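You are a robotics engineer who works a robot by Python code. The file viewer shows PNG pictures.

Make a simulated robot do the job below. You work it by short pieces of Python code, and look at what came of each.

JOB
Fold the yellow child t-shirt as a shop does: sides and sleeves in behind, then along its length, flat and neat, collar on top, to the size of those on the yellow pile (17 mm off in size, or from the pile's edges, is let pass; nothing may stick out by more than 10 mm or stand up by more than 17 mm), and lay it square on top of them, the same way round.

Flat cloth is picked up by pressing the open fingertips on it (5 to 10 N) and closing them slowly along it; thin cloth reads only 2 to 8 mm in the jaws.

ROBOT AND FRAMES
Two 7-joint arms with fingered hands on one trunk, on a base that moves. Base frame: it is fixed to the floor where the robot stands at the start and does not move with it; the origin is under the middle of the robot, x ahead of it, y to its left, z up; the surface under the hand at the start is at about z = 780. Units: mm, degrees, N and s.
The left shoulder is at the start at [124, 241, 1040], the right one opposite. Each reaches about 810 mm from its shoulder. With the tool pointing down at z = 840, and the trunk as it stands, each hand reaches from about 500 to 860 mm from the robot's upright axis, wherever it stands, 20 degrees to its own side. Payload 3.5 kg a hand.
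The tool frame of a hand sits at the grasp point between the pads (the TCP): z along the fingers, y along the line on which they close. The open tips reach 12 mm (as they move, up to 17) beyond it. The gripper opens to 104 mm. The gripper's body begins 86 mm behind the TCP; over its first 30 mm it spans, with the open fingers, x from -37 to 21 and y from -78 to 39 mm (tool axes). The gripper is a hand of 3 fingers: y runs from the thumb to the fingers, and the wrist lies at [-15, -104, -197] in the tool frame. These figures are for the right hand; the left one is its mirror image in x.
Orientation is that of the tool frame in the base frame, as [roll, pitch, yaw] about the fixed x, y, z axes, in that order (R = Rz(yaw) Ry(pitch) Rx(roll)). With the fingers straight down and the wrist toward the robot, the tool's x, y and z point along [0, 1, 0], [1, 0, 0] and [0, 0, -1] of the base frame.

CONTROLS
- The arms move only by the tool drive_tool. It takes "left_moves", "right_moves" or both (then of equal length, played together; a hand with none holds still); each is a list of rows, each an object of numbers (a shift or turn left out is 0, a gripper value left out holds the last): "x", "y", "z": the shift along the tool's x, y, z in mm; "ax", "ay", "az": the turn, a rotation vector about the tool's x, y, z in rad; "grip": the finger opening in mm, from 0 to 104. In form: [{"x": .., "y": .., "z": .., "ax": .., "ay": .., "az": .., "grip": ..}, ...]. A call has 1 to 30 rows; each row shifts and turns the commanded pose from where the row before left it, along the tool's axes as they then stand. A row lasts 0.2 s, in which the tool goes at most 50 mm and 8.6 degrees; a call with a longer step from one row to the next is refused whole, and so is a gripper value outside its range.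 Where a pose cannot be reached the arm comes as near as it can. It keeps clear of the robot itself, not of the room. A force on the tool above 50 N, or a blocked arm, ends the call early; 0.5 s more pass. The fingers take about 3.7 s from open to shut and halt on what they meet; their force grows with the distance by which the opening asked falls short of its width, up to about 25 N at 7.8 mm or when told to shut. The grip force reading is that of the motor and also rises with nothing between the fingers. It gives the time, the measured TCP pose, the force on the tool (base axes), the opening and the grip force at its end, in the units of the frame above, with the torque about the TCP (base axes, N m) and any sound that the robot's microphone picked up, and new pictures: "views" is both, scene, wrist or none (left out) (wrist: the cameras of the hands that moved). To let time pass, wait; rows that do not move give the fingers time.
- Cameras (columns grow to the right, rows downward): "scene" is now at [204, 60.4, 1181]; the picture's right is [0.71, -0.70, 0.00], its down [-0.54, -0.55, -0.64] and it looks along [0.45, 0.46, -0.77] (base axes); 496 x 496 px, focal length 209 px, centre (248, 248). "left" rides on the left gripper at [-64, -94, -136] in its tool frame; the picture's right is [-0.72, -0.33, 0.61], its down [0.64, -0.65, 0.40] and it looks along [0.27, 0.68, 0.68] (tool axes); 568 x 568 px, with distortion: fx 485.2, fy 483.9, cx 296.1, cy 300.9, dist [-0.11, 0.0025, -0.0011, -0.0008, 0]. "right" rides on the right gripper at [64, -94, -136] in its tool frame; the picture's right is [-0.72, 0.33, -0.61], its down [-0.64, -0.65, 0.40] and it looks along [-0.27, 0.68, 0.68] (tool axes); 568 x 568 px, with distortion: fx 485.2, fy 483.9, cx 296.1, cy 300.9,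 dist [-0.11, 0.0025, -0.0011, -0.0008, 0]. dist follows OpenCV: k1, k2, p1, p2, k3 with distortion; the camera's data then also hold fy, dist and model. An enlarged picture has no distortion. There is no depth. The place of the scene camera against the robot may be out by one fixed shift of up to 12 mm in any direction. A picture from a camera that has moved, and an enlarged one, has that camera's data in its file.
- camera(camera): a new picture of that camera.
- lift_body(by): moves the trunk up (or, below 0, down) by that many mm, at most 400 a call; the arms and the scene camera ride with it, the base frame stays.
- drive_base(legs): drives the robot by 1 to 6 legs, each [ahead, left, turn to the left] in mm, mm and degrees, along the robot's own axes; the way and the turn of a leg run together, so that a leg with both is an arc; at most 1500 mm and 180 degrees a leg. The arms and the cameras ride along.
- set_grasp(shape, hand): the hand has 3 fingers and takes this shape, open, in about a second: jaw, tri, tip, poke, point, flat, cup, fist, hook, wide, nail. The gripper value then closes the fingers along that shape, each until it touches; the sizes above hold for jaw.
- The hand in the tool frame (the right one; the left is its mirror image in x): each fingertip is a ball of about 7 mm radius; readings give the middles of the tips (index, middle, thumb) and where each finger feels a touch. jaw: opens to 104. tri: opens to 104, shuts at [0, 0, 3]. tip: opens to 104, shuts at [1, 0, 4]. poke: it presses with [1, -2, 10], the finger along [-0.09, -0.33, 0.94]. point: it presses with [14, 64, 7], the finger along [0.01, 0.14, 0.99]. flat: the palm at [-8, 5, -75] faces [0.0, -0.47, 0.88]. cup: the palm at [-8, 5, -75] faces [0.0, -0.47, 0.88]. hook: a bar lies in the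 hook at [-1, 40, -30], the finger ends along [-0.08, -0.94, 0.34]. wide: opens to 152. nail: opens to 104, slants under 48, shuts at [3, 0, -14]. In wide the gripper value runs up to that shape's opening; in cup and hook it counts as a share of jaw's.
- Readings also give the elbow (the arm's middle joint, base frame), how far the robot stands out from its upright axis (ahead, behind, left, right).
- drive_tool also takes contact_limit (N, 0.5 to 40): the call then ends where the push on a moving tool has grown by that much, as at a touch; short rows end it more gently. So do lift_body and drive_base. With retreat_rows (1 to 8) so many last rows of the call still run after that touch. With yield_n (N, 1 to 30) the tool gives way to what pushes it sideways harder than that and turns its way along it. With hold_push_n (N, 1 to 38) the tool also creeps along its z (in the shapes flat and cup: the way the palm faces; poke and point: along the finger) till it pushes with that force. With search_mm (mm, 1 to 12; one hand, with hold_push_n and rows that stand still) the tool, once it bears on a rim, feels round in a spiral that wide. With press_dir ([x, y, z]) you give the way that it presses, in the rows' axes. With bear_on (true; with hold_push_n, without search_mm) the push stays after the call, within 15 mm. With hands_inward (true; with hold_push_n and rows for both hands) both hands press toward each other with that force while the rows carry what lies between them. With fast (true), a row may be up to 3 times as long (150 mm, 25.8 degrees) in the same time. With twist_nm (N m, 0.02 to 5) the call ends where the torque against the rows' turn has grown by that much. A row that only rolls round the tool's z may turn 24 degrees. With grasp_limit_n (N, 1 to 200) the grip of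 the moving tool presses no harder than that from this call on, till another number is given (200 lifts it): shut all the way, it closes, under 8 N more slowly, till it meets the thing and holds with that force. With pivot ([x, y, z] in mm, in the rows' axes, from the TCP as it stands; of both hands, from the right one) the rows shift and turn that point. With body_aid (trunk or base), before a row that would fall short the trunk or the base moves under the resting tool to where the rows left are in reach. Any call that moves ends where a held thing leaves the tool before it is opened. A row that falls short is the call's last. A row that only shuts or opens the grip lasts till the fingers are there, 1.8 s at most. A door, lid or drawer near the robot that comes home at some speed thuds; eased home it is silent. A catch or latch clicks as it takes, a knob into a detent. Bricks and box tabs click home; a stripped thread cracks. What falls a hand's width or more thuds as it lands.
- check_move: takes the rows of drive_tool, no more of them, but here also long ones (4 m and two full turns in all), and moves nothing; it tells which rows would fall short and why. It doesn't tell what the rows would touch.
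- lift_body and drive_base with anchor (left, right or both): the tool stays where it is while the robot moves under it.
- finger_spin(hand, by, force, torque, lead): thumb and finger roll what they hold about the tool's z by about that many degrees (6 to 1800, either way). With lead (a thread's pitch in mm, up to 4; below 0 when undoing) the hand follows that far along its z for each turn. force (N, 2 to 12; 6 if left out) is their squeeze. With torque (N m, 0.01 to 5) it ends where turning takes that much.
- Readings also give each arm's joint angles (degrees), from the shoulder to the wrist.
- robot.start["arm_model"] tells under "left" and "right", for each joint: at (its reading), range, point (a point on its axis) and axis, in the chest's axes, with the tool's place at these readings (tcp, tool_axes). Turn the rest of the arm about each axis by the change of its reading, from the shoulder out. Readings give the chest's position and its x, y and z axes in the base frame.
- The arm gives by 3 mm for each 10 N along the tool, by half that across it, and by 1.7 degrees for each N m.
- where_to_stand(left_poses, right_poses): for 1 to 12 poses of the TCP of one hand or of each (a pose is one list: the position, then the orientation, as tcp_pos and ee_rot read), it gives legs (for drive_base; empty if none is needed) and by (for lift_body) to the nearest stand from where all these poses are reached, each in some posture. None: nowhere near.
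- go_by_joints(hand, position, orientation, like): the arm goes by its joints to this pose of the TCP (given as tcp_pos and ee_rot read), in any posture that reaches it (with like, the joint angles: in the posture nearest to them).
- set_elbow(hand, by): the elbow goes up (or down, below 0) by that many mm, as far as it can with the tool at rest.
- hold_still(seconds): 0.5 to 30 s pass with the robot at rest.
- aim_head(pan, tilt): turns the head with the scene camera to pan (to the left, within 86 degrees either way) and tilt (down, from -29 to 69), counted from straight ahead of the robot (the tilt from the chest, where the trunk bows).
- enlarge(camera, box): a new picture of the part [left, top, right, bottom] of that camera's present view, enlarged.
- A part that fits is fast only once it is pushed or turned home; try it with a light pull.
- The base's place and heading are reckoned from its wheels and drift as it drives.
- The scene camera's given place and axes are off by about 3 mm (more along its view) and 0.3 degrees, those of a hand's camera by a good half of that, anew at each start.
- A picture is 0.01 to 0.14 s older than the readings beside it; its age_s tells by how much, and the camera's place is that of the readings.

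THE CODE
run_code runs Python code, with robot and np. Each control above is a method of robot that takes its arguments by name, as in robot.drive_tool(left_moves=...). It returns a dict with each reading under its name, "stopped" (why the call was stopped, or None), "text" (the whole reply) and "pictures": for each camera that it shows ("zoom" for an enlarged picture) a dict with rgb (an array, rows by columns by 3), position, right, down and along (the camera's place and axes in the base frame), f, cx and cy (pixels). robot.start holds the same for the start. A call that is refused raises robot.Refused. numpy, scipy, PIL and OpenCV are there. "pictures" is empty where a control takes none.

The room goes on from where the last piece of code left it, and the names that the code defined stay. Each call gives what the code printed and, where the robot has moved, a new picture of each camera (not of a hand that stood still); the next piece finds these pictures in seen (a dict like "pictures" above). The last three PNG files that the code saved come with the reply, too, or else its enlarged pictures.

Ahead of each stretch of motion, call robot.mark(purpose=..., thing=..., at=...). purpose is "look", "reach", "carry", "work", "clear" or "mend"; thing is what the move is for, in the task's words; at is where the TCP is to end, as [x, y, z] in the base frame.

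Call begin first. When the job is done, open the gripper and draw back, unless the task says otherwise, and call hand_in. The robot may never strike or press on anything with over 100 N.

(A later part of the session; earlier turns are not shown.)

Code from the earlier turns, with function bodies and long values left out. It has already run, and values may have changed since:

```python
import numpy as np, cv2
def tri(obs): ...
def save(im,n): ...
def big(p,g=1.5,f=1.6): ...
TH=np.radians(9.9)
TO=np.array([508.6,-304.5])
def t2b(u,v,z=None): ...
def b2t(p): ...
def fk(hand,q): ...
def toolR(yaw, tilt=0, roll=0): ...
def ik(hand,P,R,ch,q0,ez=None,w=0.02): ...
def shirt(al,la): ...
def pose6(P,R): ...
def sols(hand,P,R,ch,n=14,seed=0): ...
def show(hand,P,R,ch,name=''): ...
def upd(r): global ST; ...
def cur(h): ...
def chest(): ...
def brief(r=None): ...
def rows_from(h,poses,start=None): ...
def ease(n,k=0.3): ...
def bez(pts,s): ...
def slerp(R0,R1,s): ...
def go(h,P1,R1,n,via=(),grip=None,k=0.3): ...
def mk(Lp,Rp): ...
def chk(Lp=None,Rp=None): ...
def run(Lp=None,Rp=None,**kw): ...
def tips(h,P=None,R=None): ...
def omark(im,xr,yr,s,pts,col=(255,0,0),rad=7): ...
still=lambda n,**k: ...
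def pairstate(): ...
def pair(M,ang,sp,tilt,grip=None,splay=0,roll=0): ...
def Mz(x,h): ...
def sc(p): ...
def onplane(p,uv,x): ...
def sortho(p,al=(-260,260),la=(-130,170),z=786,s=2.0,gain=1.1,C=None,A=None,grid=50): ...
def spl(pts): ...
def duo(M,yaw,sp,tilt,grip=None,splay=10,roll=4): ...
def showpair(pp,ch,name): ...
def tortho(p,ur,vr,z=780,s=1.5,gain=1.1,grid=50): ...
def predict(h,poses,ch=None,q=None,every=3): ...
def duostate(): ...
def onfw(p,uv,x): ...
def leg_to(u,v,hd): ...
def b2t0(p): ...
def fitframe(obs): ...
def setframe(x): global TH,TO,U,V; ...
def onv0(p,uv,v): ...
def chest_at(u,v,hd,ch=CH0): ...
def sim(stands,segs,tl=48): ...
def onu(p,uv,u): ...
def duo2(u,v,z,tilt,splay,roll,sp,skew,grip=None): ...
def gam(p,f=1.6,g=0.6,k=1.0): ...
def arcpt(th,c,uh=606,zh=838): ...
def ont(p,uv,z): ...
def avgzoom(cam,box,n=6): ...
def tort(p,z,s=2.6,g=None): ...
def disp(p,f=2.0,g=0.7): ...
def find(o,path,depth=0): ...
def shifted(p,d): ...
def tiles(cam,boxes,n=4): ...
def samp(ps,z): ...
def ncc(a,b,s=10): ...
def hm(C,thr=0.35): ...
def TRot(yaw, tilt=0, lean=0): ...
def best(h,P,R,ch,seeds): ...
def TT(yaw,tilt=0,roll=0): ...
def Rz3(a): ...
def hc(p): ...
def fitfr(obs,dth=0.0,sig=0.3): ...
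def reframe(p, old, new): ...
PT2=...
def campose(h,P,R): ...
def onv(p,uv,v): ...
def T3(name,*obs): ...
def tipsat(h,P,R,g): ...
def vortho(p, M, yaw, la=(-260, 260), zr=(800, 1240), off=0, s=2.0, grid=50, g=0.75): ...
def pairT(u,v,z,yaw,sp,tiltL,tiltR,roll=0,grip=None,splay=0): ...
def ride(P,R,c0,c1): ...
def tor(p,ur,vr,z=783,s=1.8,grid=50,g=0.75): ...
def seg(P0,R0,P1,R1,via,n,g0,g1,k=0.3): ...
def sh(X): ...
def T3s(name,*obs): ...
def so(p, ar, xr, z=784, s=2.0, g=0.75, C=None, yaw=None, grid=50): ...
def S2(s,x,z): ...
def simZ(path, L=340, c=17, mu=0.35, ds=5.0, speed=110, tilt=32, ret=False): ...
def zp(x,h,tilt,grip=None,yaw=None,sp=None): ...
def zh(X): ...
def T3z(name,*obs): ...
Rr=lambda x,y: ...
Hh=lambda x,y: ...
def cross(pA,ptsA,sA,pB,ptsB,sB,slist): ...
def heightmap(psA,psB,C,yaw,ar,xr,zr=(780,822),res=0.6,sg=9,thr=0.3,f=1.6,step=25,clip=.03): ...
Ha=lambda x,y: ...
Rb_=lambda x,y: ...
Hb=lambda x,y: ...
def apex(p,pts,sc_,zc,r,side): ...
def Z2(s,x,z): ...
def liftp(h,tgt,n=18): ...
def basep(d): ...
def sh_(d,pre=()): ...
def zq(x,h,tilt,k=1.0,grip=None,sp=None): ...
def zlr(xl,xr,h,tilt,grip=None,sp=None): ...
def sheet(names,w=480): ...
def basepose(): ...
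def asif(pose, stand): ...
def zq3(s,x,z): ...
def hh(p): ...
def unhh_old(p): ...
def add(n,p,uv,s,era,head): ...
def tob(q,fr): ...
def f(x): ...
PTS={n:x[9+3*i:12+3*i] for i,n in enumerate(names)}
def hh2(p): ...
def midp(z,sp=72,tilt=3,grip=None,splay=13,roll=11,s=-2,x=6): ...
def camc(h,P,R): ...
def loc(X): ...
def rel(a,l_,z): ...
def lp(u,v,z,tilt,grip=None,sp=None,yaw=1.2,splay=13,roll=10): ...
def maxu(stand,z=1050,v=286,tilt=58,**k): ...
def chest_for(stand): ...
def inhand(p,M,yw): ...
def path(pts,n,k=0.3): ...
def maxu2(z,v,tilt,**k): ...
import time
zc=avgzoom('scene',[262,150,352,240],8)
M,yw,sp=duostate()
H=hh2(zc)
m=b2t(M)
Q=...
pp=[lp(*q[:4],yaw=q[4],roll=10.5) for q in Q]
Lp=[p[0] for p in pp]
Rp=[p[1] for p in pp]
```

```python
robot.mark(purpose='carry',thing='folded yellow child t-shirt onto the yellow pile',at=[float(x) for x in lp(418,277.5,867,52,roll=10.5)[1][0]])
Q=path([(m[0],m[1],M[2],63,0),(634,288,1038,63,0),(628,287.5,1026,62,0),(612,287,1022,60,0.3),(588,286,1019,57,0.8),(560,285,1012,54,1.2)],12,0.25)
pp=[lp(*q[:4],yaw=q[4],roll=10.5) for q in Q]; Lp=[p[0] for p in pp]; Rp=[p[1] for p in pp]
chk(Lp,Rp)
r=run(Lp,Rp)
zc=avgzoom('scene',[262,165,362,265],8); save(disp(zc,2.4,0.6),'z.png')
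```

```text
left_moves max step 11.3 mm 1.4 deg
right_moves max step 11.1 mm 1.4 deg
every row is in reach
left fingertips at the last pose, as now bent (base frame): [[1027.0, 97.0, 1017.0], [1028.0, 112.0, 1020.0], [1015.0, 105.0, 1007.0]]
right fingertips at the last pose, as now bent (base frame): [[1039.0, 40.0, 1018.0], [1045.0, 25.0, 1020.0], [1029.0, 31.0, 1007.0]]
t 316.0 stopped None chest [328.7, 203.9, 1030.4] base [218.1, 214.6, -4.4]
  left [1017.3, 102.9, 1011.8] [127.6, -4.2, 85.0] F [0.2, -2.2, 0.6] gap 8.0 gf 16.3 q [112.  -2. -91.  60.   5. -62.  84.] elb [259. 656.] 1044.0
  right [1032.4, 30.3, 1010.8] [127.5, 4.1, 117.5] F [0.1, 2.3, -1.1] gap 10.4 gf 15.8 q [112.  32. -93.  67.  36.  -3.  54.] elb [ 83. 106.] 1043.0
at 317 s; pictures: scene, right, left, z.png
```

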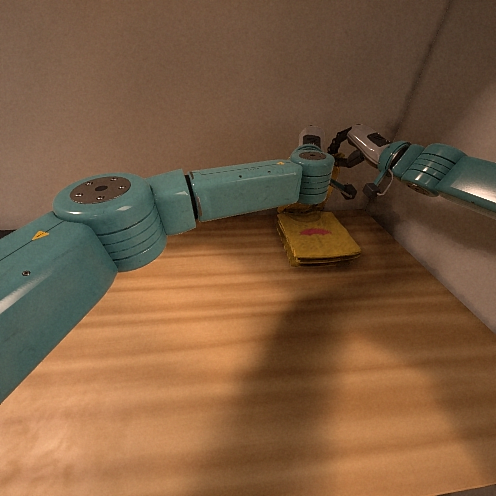

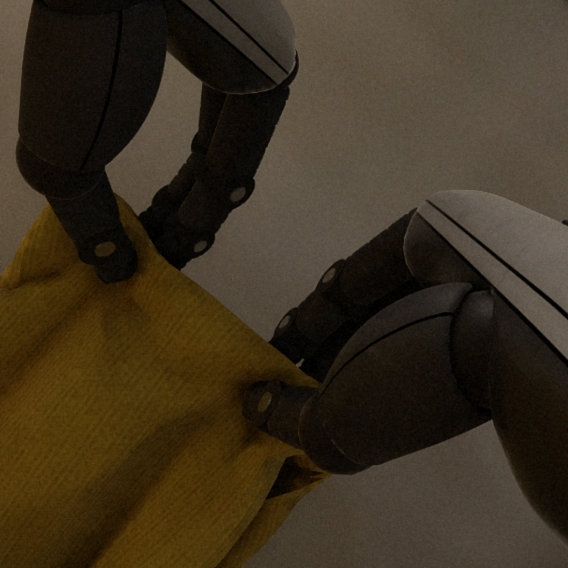

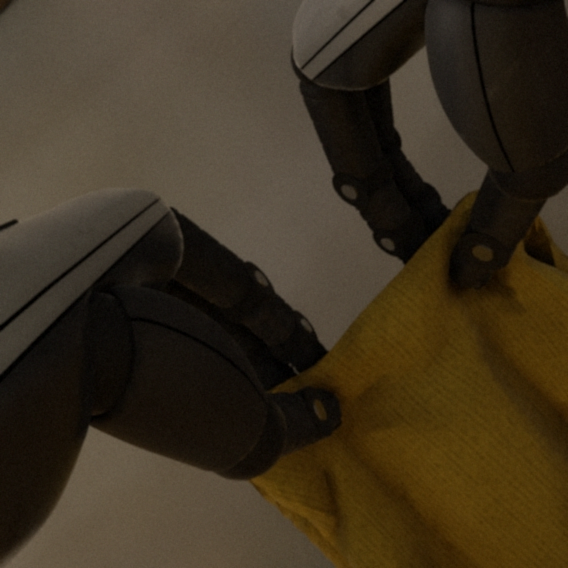

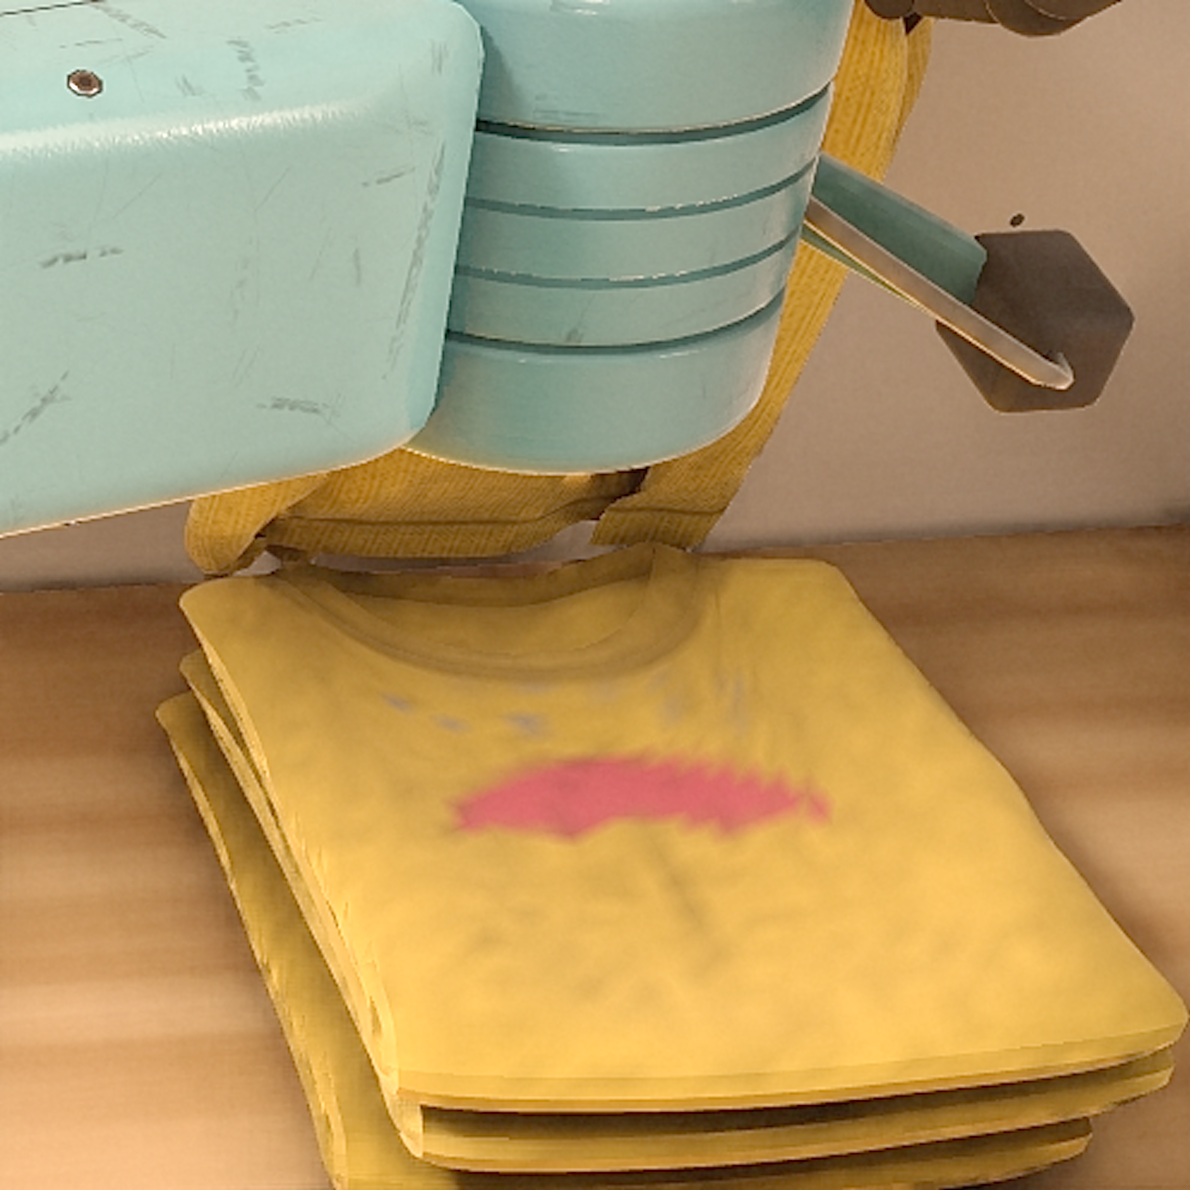

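```python
H=hh2(zc)
for n,uv in(('L',(186,545)),('Lfoot',(215,575)),('mid',(420,557)),('R',(698,548))): print(n,[ont(H,np.array(uv)/2.4,z).round().tolist() for z in(826,835,843,850)])
leg=leg_to(-228,641,-19.6); print(leg)
r=upd(robot.drive_base(legs=[leg],anchor='both')); brief(r); print(basepose())
M,yw,sp=duostate(); print(b2t(M),M[2],yw-np.degrees(TH),sp)
zc=avgzoom('scene',[262,165,372,275],8); save(disp(zc,2.4,0.6),'z.png')
```

```text
L [[633.0, 360.0, 826.0], [618.0, 364.0, 835.0], [604.0, 368.0, 843.0], [592.0, 371.0, 850.0]]
Lfoot [[616.0, 355.0, 826.0], [601.0, 360.0, 835.0], [588.0, 364.0, 843.0], [577.0, 367.0, 850.0]]
mid [[619.0, 296.0, 826.0], [605.0, 302.0, 835.0], [591.0, 307.0, 843.0], [580.0, 312.0, 850.0]]
R [[616.0, 217.0, 826.0], [601.0, 225.0, 835.0], [588.0, 232.0, 843.0], [576.0, 238.0, 850.0]]
[-39.78211031959835, 57.11018169566005, -4.922640655056194]
t 319.2 stopped None chest [294.1, 255.9, 1030.4] base [183.7, 272.5, -9.2]
  left [1017.4, 104.2, 1010.8] [127.8, -4.2, 85.5] F [-0.7, -2.0, 0.6] gap 8.0 gf 15.9 q [111. -14. -90.  33.   5. -51.  83.] elb [210. 634.] 1039.0
  right [1031.8, 32.1, 1011.5] [127.6, 3.8, 117.6] F [-0.2, 1.9, -1.5] gap 10.4 gf 15.3 q [ 117.   12. -121.   27.   38.   25.   77.] elb [ 82. 234.] 1058.0
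[-230.3  637.8  -19.5]
[560.6 286.7] 1011.15 1.0172901794486897 73.52394167888443
at 320 s; pictures: scene, z.png
```

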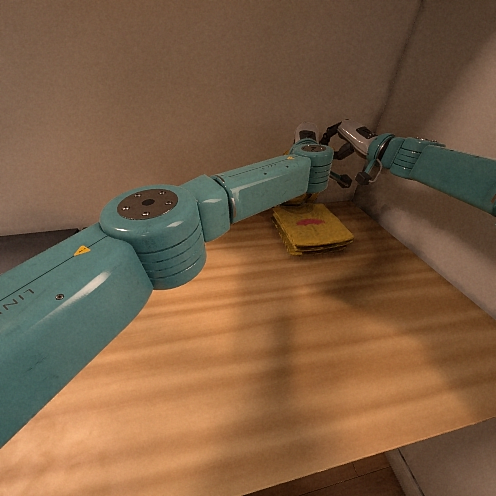

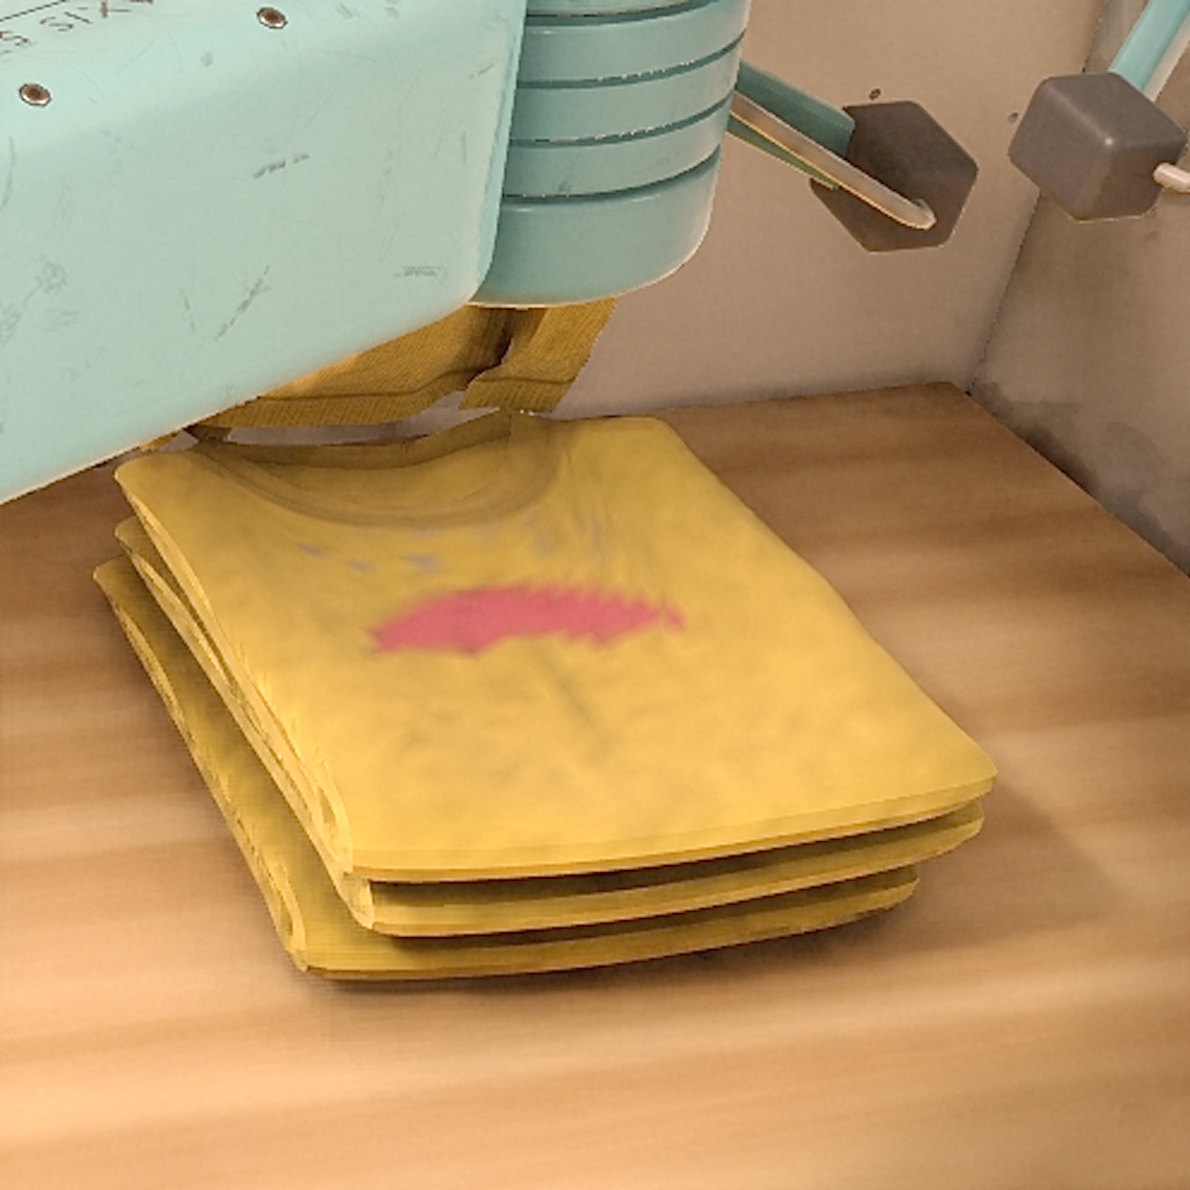

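```python
Hold=H; FR_old=(TO.copy(),TH); H=hh2(zc)
P3={'topNL':(402.5,366.2,828.9),'topNR':(403.1,191.8,831.3),'FL':(588.7,372.8,835.4),'FR':(587.1,191.6,835)}
for k,uv in(('botNL',(340,1188)),): pass
obs=[(H,np.array(uv)/2.4,q) for uv,q in(((353,866),P3['topNL']),((997,772),P3['topNR']),((114,476),P3['FL']),((661,421),P3['FR']),((304,967),PTS['botNL']))]
x=fitfr(obs,dth=0.15,sig=0.2); setframe(x); print(basepose())
Ho=reframe(Hold,FR_old,(TO,TH))
T3('hem R corner',(Ho,(698,548),2.4),(H,(552,411),2.4)); T3('hem step',(Ho,(590,543),2.4),(H,(460,408),2.4)); T3('pile collarR',(Ho,(648,541),2.4),(H,(513,408),2.4)); T3('pile FL',(Ho,(179,602),2.4),(H,(114,476),2.4))
M,yw,sp=duostate(); m=b2t(M); print(m,M[2],yw-np.degrees(TH),sp)
Q=path([(m[0],m[1],M[2],54),(520,283.5,989,51),(482,282,957,50),(450,280.5,923,50),(432,279,895,51)],16,0.25)
pp=[lp(*q,roll=10.5,sp=73.5) for q in Q]; Lp=[p[0] for p in pp]; Rp=[p[1] for p in pp]
chk(Lp,Rp); predict('right',Rp+[lp(416,278,867,52,roll=10.5)[1]],every=4)
```

```text
fit [ 527.4 -313.1] 10.48 res 0.7
[-231.5  638.4  -19.7]
hem R corner [577.1 237.4] 849.0 [0.5 0.5]
hem step [581.9 265.4] 849.9 [0.1 0.1]
pile collarR [568.3 255.9] 856.8 [0.9 0.9]
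pile FL [589.4 372.2] 834.3 [0.3 0.3]
[558.2 284.5] 1011.15 0.8169634132897681 73.52394167888443
left_moves max step 13.3 mm 0.9 deg
right_moves max step 13.3 mm 0.9 deg
every row is in reach
left fingertips at the last pose, as now bent (base frame): [[904.0, 70.0, 900.0], [905.0, 85.0, 903.0], [892.0, 77.0, 890.0]]
right fingertips at the last pose, as now bent (base frame): [[916.0, 13.0, 901.0], [923.0, -1.0, 903.0], [905.0, 5.0, 891.0]]
  right 3 [ 120.   23. -115.   49.   39.   16.   68.] err 0 elb [ 47. 185.] 1071
  right 7 [ 115.   35. -105.   67.   37.    7.   58.] err 0 elb [  8. 141.] 1048
  right 11 [103.  43. -91.  79.  33.   1.  51.] err 0 elb [-26. 115.] 1004
  right 15 [ 93.  46. -81.  83.  29.  -0.  47.] err 0 elb [-44. 109.] 968
  right 16 [ 83.  47. -73.  86.  26.   0.  44.] err 0 elb [-61. 109.] 936
at 320 s; pictures: scene
```

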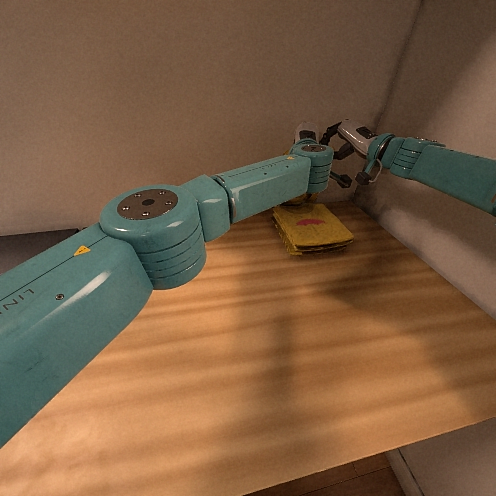

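```python
r=run(Lp,Rp)
zc=avgzoom('scene',[255,170,375,290],8); save(disp(zc,2.4,0.6),'z.png')
pl=robot.camera(camera='left')['pictures']['left']; pr=robot.camera(camera='right')['pictures']['right']
save(np.hstack([gam(pl,1.3),gam(pr,1.3)]),'lr.png')
```

```text
t 323.2 stopped None chest [294.2, 256.1, 1030.3] base [183.6, 272.6, -9.2]
  left [894.1, 76.1, 895.1] [130.6, -3.1, 85.2] F [0.0, -2.3, 1.1] gap 8.0 gf 16.0 q [ 98.  -7. -93.  69.  -5. -81.  91.] elb [226. 664.] 974.0
  right [909.3, 3.9, 895.4] [130.7, 3.1, 117.8] F [-0.1, 1.5, -1.4] gap 10.2 gf 15.8 q [ 93.  46. -81.  83.  30.  -0.  46.] elb [-44. 109.] 968.0
at 323 s; pictures: scene, right, left, z.png, lr.png
```

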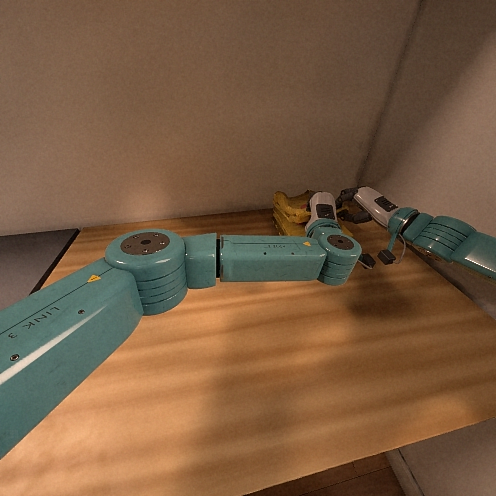

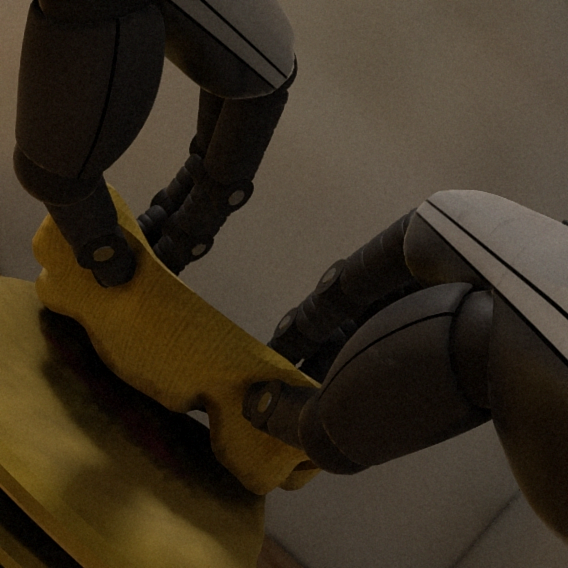

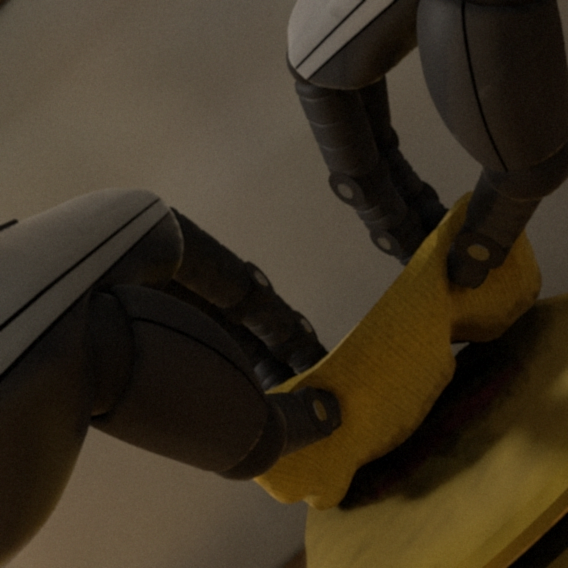

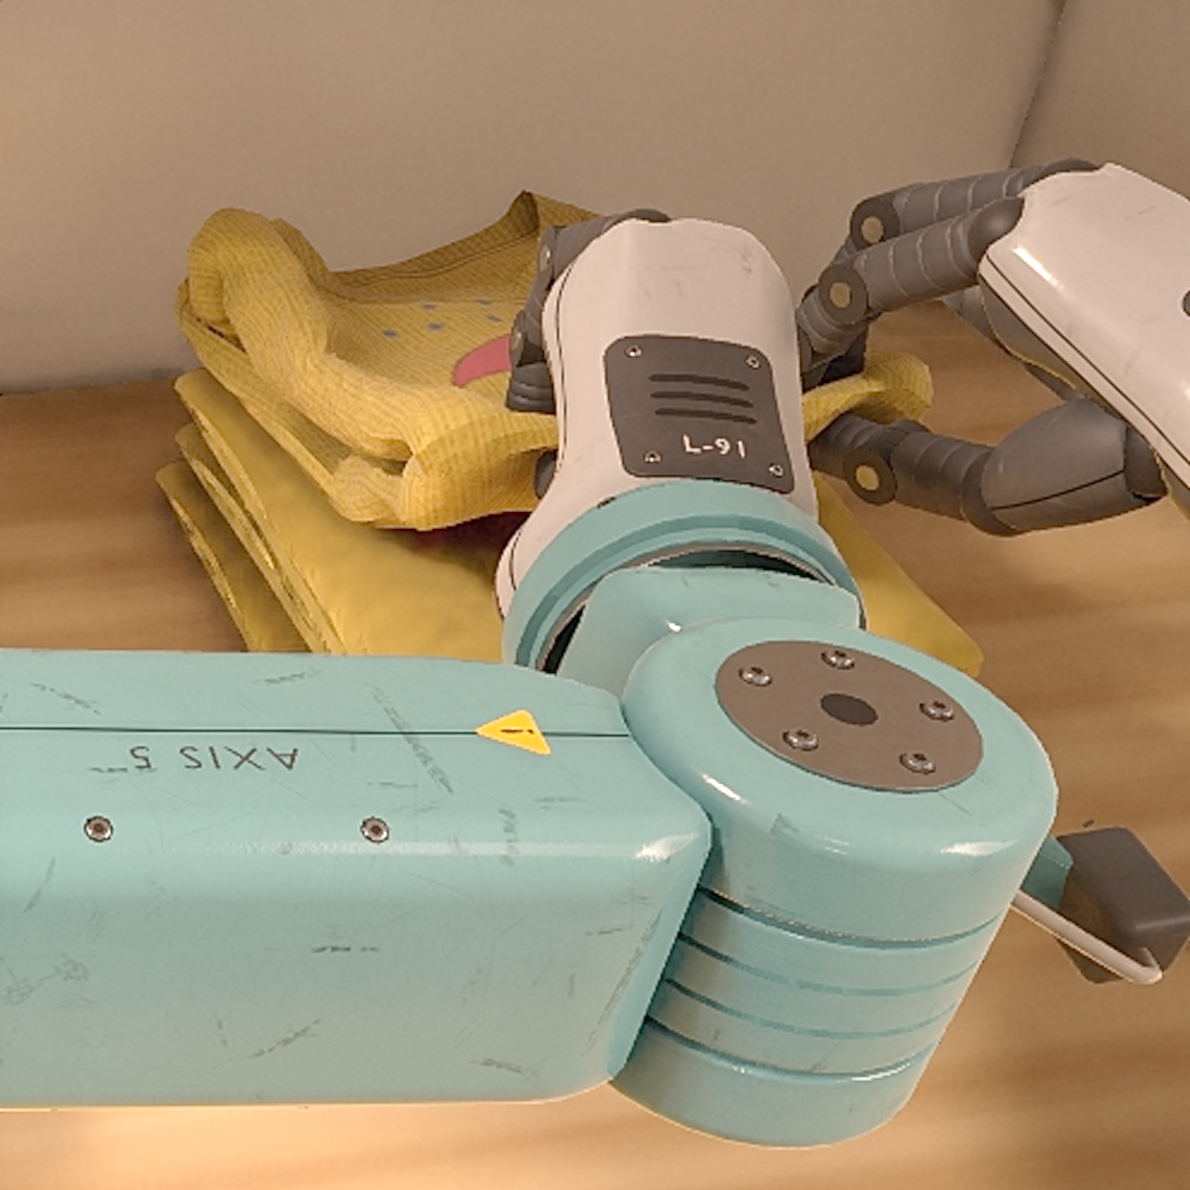

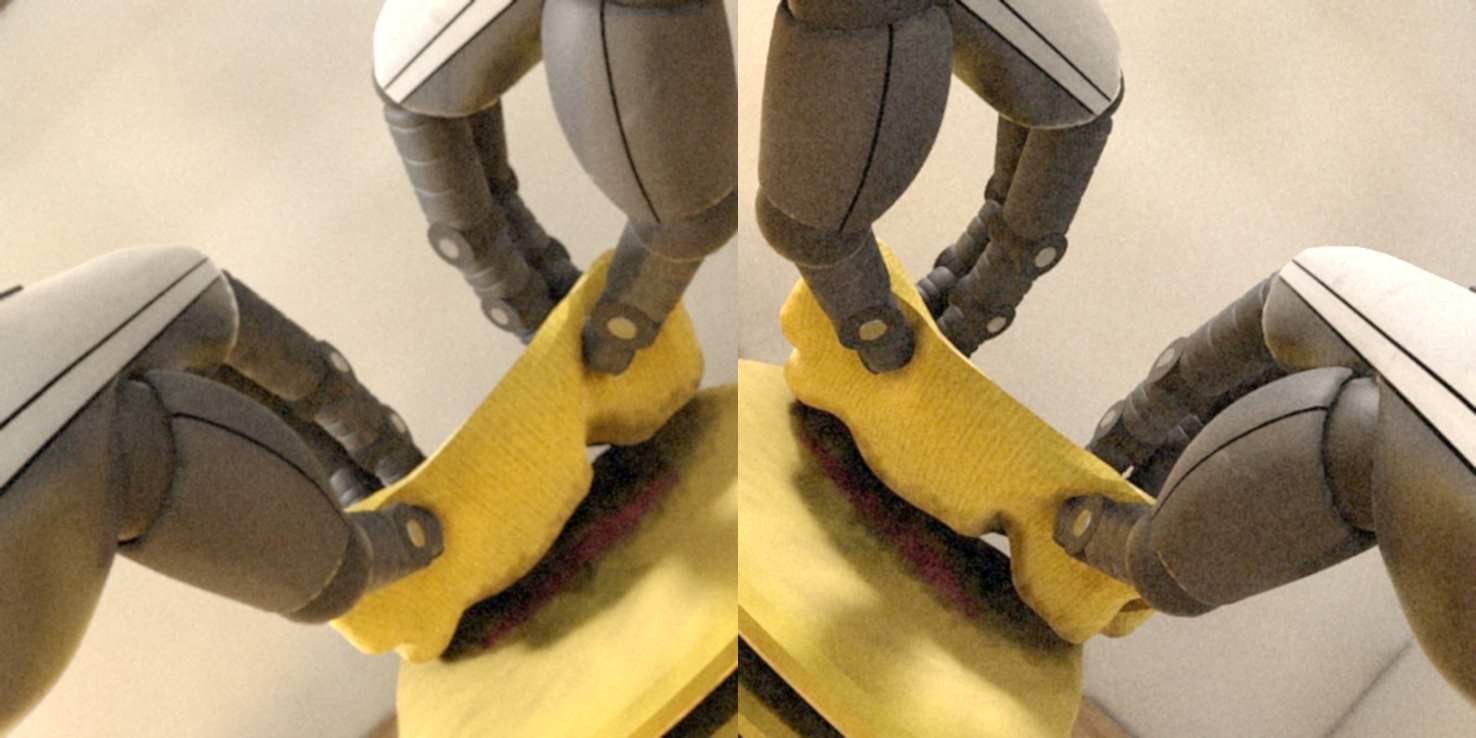

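```python
M,yw,sp=duostate(); m=b2t(M)
Q=path([(m[0],m[1],M[2],51),(421,278.5,879,52),(413,278,867,53)],6,0.3)
pp=[lp(*q,roll=10.5,sp=73.5) for q in Q]; Lp=[p[0] for p in pp]; Rp=[p[1] for p in pp]
chk(Lp,Rp)
r=run(Lp,Rp)
zc=avgzoom('scene',[262,175,362,275],8); save(disp(zc,2.4,0.6),'z.png')
pl=avgzoom('left',[0,0,568,568],4); pr=avgzoom('right',[0,0,568,568],4)
save(np.hstack([disp(pl,1.4,0.55),disp(pr,1.4,0.55)]),'lr.png')
```

```text
left_moves max step 7.3 mm 0.5 deg
right_moves max step 7.3 mm 0.5 deg
every row is in reach
left fingertips at the last pose, as now bent (base frame): [[885.0, 65.0, 872.0], [886.0, 80.0, 875.0], [873.0, 73.0, 862.0]]
right fingertips at the last pose, as now bent (base frame): [[897.0, 9.0, 873.0], [904.0, -6.0, 875.0], [887.0, 0.0, 862.0]]
t 325.2 stopped stopped in row 5 (right hand): the arm was blocked (forearm on something outside); the commanded pose is now the measured one chest [293.1, 257.1, 1031.2] base [183.6, 272.4, -9.3]
  left [882.8, 73.6, 879.9] [129.8, -3.4, 85.3] F [-0.4, 0.0, 0.4] gap 8.0 gf 15.6 q [ 95.  -7. -93.  70.  -9. -82.  92.] elb [221. 662.] 958.0
  right [898.0, 11.1, 881.4] [130.2, 3.8, 118.1] F [0.6, -0.9, -0.2] gap 10.4 gf 16.0 q [ 86.  46. -75.  86.  28.  -2.  44.] elb [-53. 111.] 946.0
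at 326 s; pictures: scene, right, left, z.png, lr.png
```

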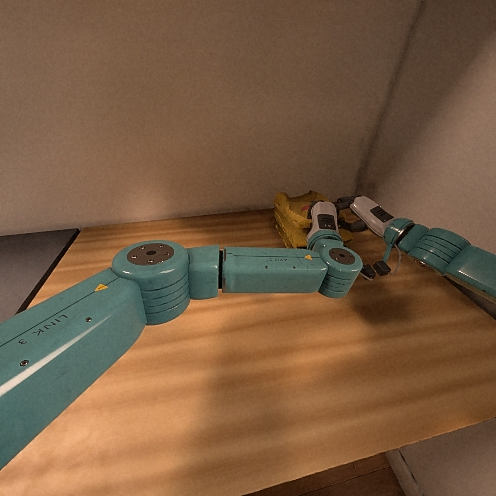

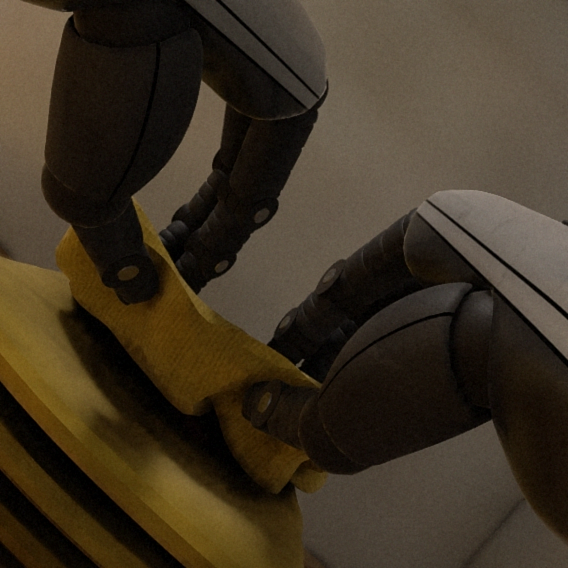

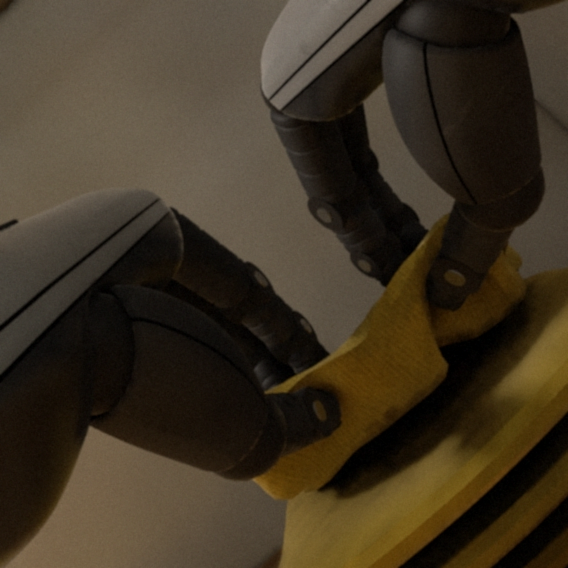

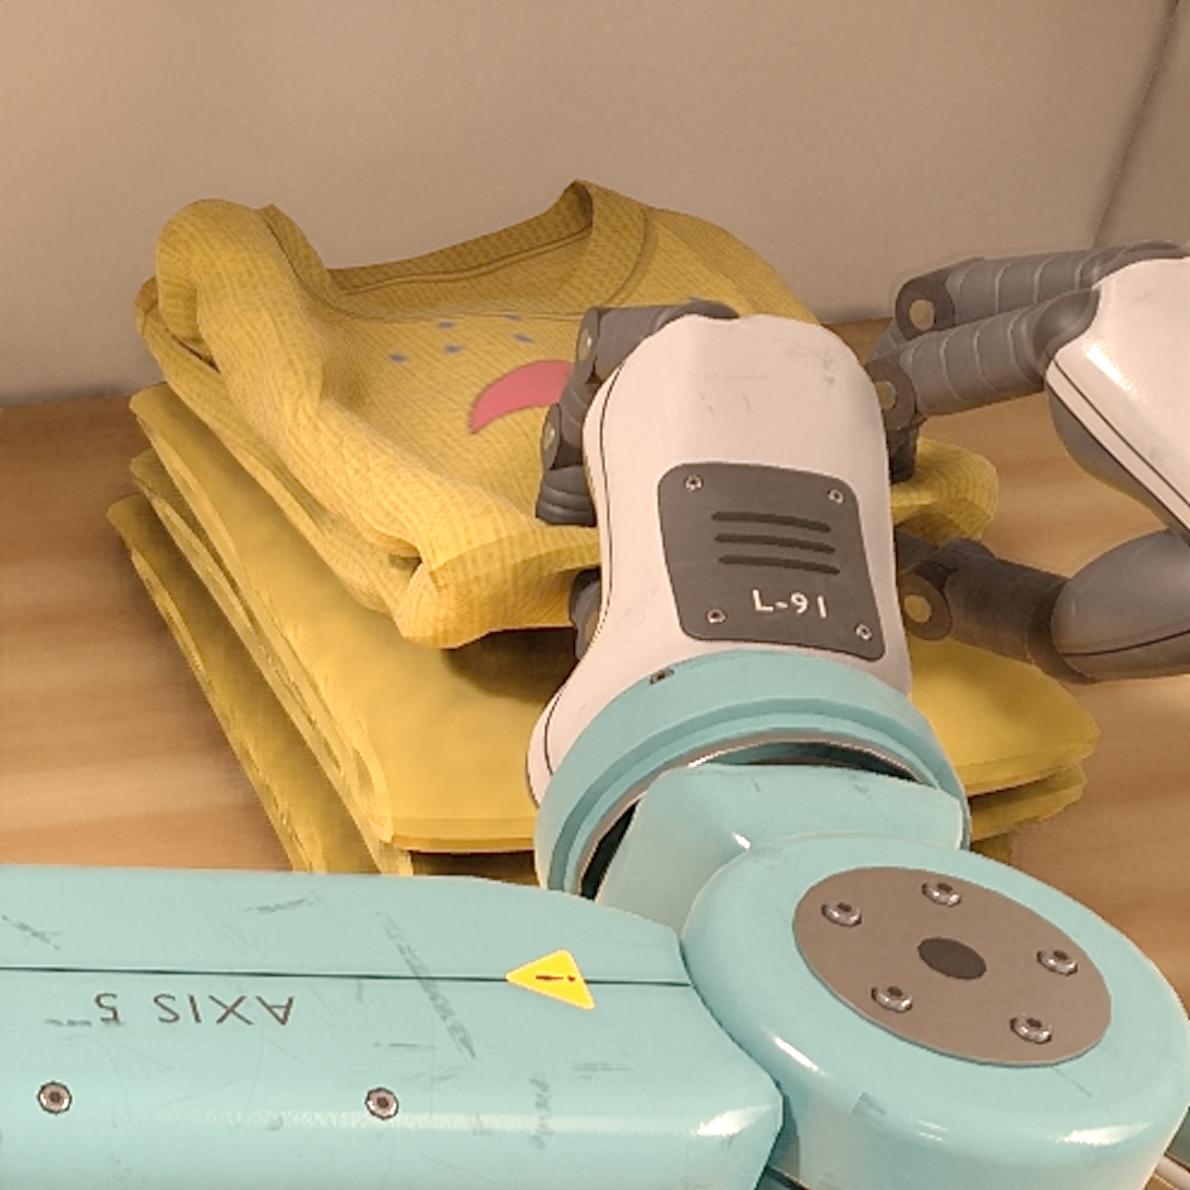

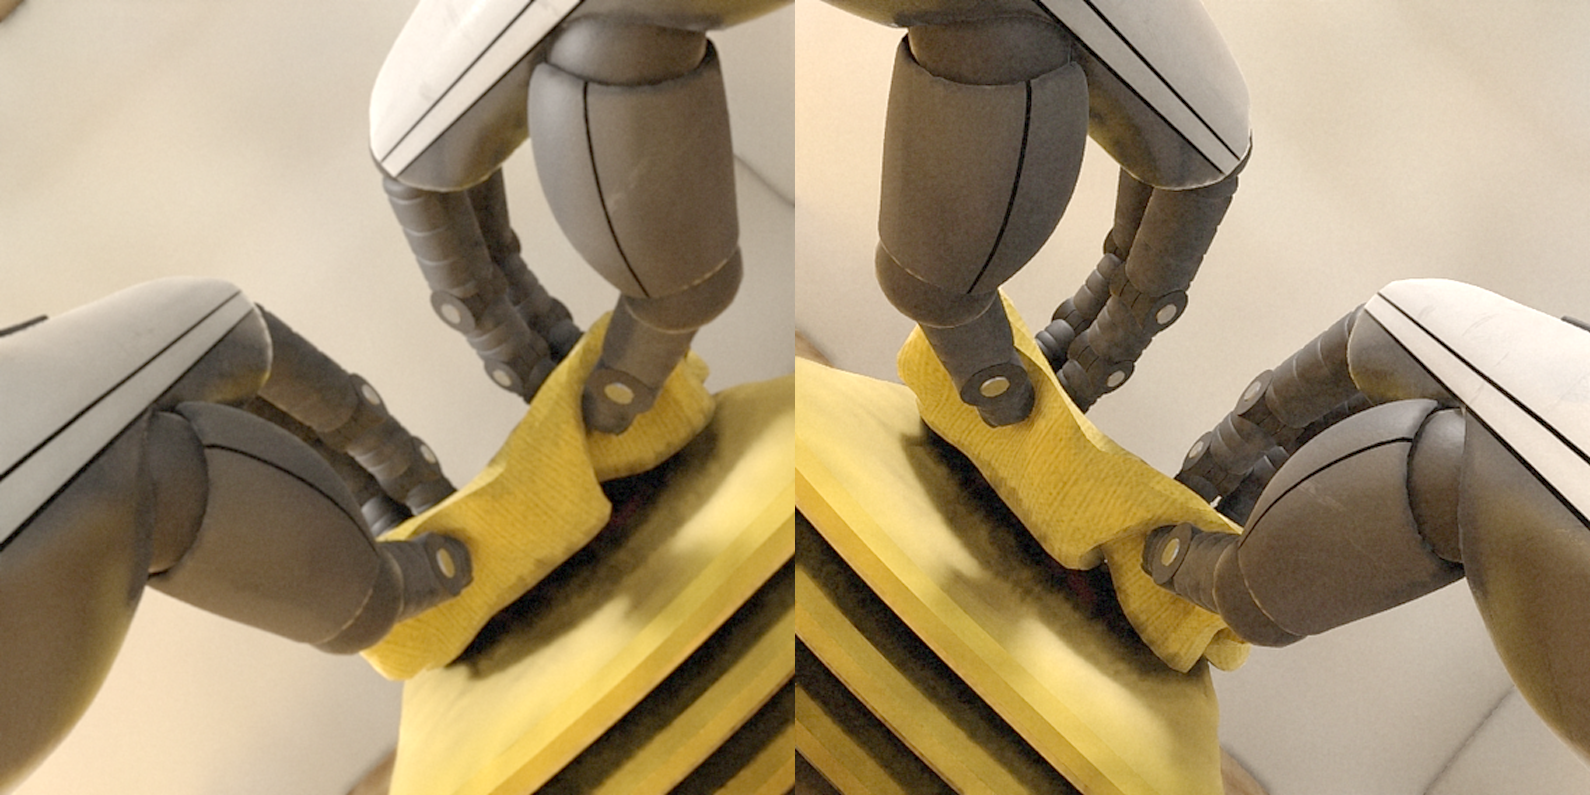

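```python
print('cam centres',np.linalg.norm(camc('left',*cur('left'))-camc('right',*cur('right'))).round(1))
robot.mark(purpose='mend',thing='right elbow away from the wall ledge',at=[float(x) for x in cur('right')[0]])
leg=leg_to(-268,684,-21.5); print(leg)
r=upd(robot.drive_base(legs=[leg],anchor='both')); brief(r); print(basepose())
M,yw,sp=duostate(); print(b2t(M),M[2],yw-np.degrees(TH),sp)
zc=avgzoom('scene',[255,175,365,285],8); save(disp(zc,2.4,0.6),'z.png')
```

```text
cam centres 33.7
[-50.17281825518683, 29.94006299483497, -1.7223138888972702]
t 327.8 stopped None chest [249.0, 290.5, 1031.0] base [135.4, 310.8, -10.8]
  left [883.8, 73.4, 880.7] [130.1, -3.6, 85.2] F [-0.8, 0.3, 0.7] gap 8.0 gf 15.8 q [ 96. -16. -91.  45. -10. -69.  92.] elb [155. 656.] 964.0
  right [899.0, 10.7, 881.0] [130.1, 3.8, 118.2] F [0.4, -1.0, -1.2] gap 10.4 gf 16.1 q [ 99.  37. -93.  64.  30.  14.  52.] elb [-55. 173.] 982.0
[-272.   684.8  -21.3]
[422.5 283.1] 880.85 3.1493087487888527 64.51612201612866
at 328 s; pictures: scene, z.png
```

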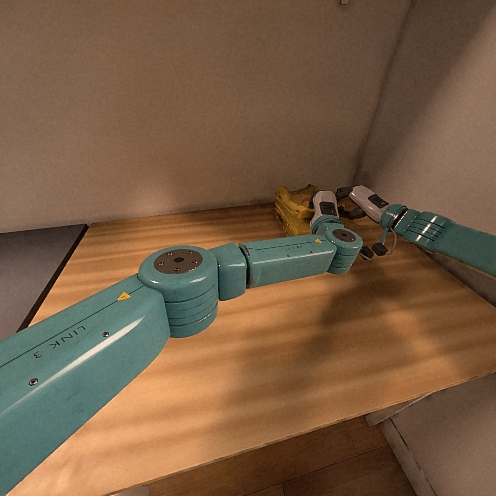

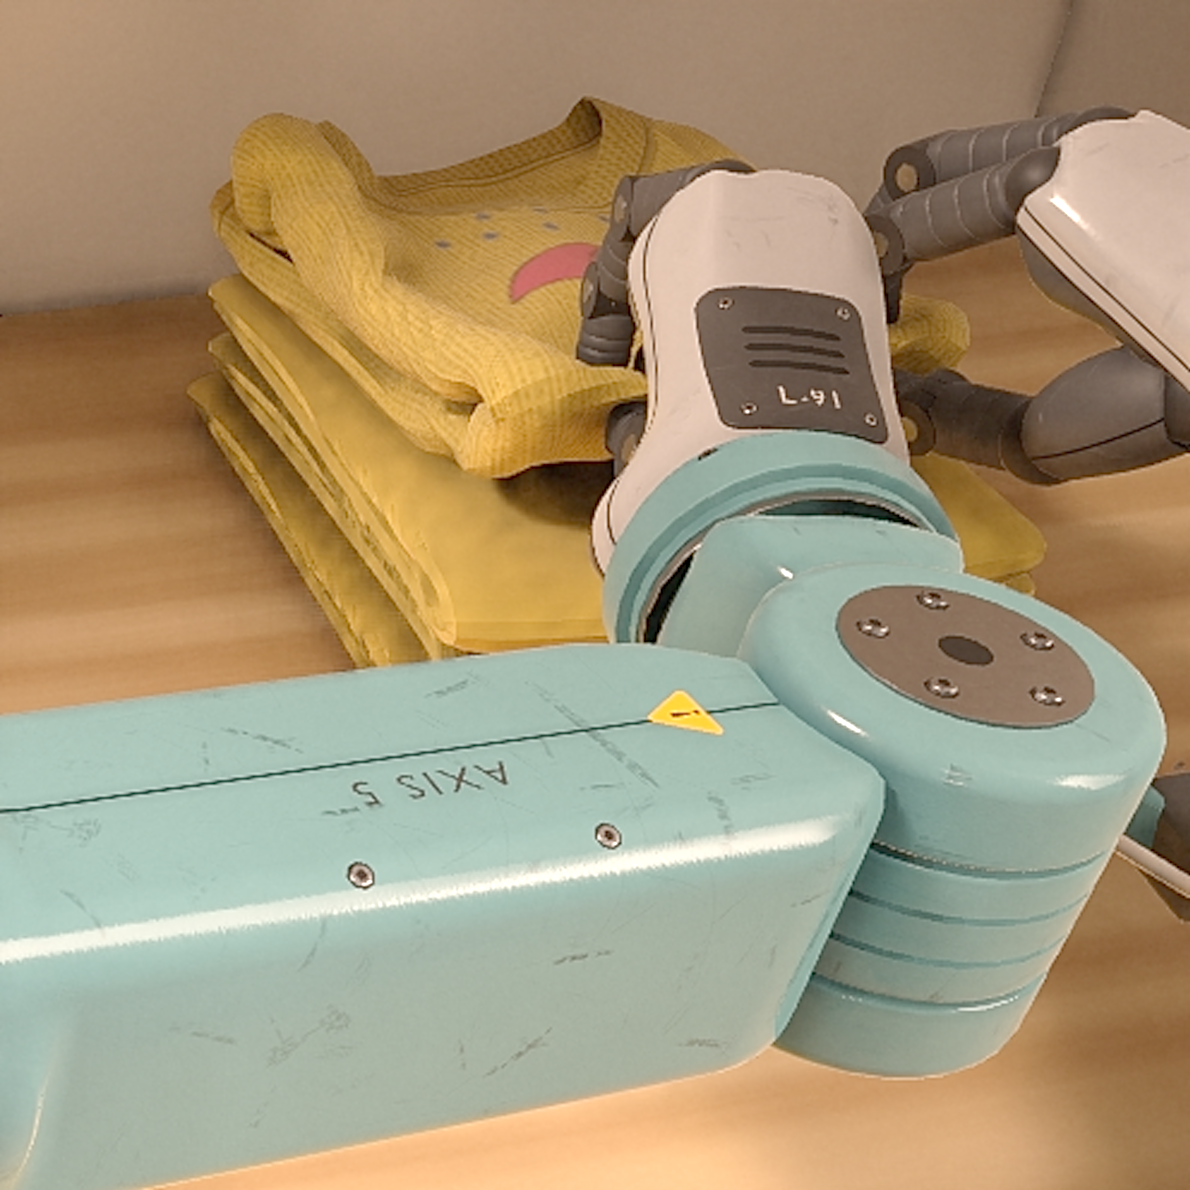

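```python
H=hh2(zc)
obs=[(H,np.array(uv)/2.4,q) for uv,q in(((453,640),P3['topNL']),((1047,548),P3['topNR']),((207,292),P3['FL']),((188,392),PT2['botFL']))]
x=fitfr(obs,dth=0.05,sig=0.15); setframe(x); print(basepose())
M,yw,sp=duostate(); m=b2t(M); print(m,M[2],yw-np.degrees(TH),sp)
T=lp(413,278,869,53,roll=10.5,sp=74)
Lp=go('left',T[0][0],T[0][1],4); Rp=go('right',T[1][0],T[1][1],4)
pp=[lp(413,278,z,53,g,roll=10.5,sp=74) for z,g in((869,14),(870,18),(872,22),(874,26),(876,30),(876,32))]
pp+=[lp(u,278,z,53,32,roll=10.5,sp=74) for u,z in((409,876),(401,877),(391,879),(381,884))]
Q=path([(381,278,884,53,74,13,10.5),(374,280,905,46,90,11,9),(380,284,930,32,130,8,6),(398,288,946,20,165,5,3)],9,0.35)
pp+=[lp(*q[:4],32,sp=q[4],splay=q[5],roll=q[6]) for q in Q]
Lp+=[p[0] for p in pp]; Rp+=[p[1] for p in pp]
chk(Lp,Rp); predict('right',Rp,every=2); predict('left',Lp,every=6)
```

```text
fit [ 527.4 -312.6] 10.54 res 2.0
[-271.3  684.6  -21.3]
[422.8 282. ] 880.85 3.082707881249654 64.51612201612866
left_moves max step 15.4 mm 6.3 deg
right_moves max step 13.3 mm 6.3 deg
every row is in reach
left fingertips at the last pose, as now bent (base frame): [[861.0, 120.0, 946.0], [860.0, 135.0, 947.0], [844.0, 125.0, 943.0]]
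right fingertips at the last pose, as now bent (base frame): [[894.0, -29.0, 947.0], [898.0, -44.0, 947.0], [878.0, -36.0, 944.0]]
  right 1 [ 97.  38. -91.  65.  30.  14.  50.] err 0 elb [-60. 170.] 975
  right 3 [ 95.  39. -89.  65.  30.  15.  48.] err 0 elb [-66. 167.] 967
  right 5 [ 95.  39. -89.  65.  30.  15.  49.] err 0 elb [-66. 167.] 968
  right 7 [ 95.  39. -89.  66.  30.  15.  49.] err 0 elb [-66. 166.] 971
  right 9 [ 96.  39. -89.  66.  30.  15.  49.] err 0 elb [-67. 166.] 972
  right 11 [ 95.  42. -88.  70.  30.  13.  48.] err 0 elb [-79. 158.] 970
  right 13 [ 94.  46. -86.  77.  30.  10.  47.] err 0 elb [-100.  147.] 970
  right 15 [ 99.  48. -90.  80.  31.   7.  50.] err 0 elb [-103.  142.] 988
  right 17 [ 119.   46. -113.   80.   36.    4.   62.] err 0 elb [-95. 145.] 1056
  right 19 [ 139.   31. -145.   73.   34.   11.   92.] err 0 elb [-62. 194.] 1144
  right 21 [ 139.   24. -145.   60.   -6.   20.  138.] err 0 elb [-37. 218.] 1148
  right 22 [ 138.   23. -145.   58.   -9.   23.  141.] err 0 elb [-32. 222.] 1147
  left 5 [ 94. -17. -92.  47. -12. -71.  94.] err 0 elb [155. 656.] 956
  left 11 [ 95. -16. -92.  51. -11. -74.  93.] err 0 elb [158. 659.] 958
  left 17 [ 98. -13. -83.  62.  -0. -85.  84.] err 0 elb [172. 668.] 981
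  left 22 [106. -14. -67.  51.  18. -89.  71.] err 0 elb [174. 666.] 1025
at 328 s; pictures: scene
```

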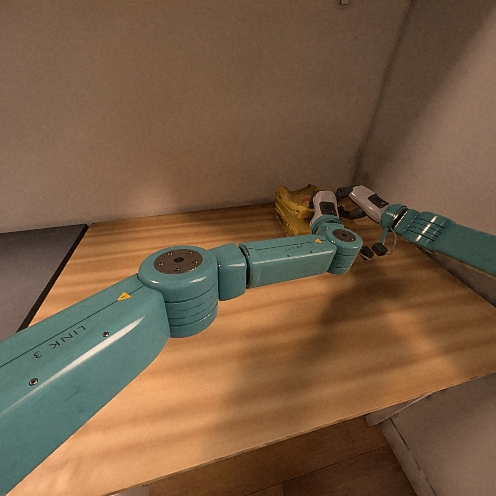

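```python
Lp=go('left',T[0][0],T[0][1],4); Rp=go('right',T[1][0],T[1][1],4)
robot.mark(purpose='carry',thing='folded yellow child t-shirt onto the yellow pile',at=[float(x) for x in T[1][0]])
r=run(Lp,Rp)
pl=avgzoom('left',[0,0,568,568],3); pr=avgzoom('right',[0,0,568,568],3)
save(np.hstack([disp(pl,1.4,0.55),disp(pr,1.4,0.55)]),'lr.png')
zc=avgzoom('scene',[262,175,362,275],8); save(disp(zc,2.4,0.6),'z.png')
```

```text
t 329.0 stopped None chest [249.0, 290.7, 1031.0] base [135.4, 310.9, -10.8]
  left [875.1, 72.1, 869.5] [128.8, -3.6, 85.7] F [-0.1, -1.3, 1.0] gap 8.0 gf 16.6 q [ 94. -17. -92.  46. -12. -70.  94.] elb [153. 655.] 956.0
  right [890.2, 1.0, 868.6] [128.8, 4.0, 118.1] F [0.2, 1.1, -0.7] gap 10.4 gf 16.1 q [ 95.  39. -89.  65.  30.  15.  49.] elb [-66. 167.] 967.0
at 332 s; pictures: scene, right, left, lr.png, z.png
```

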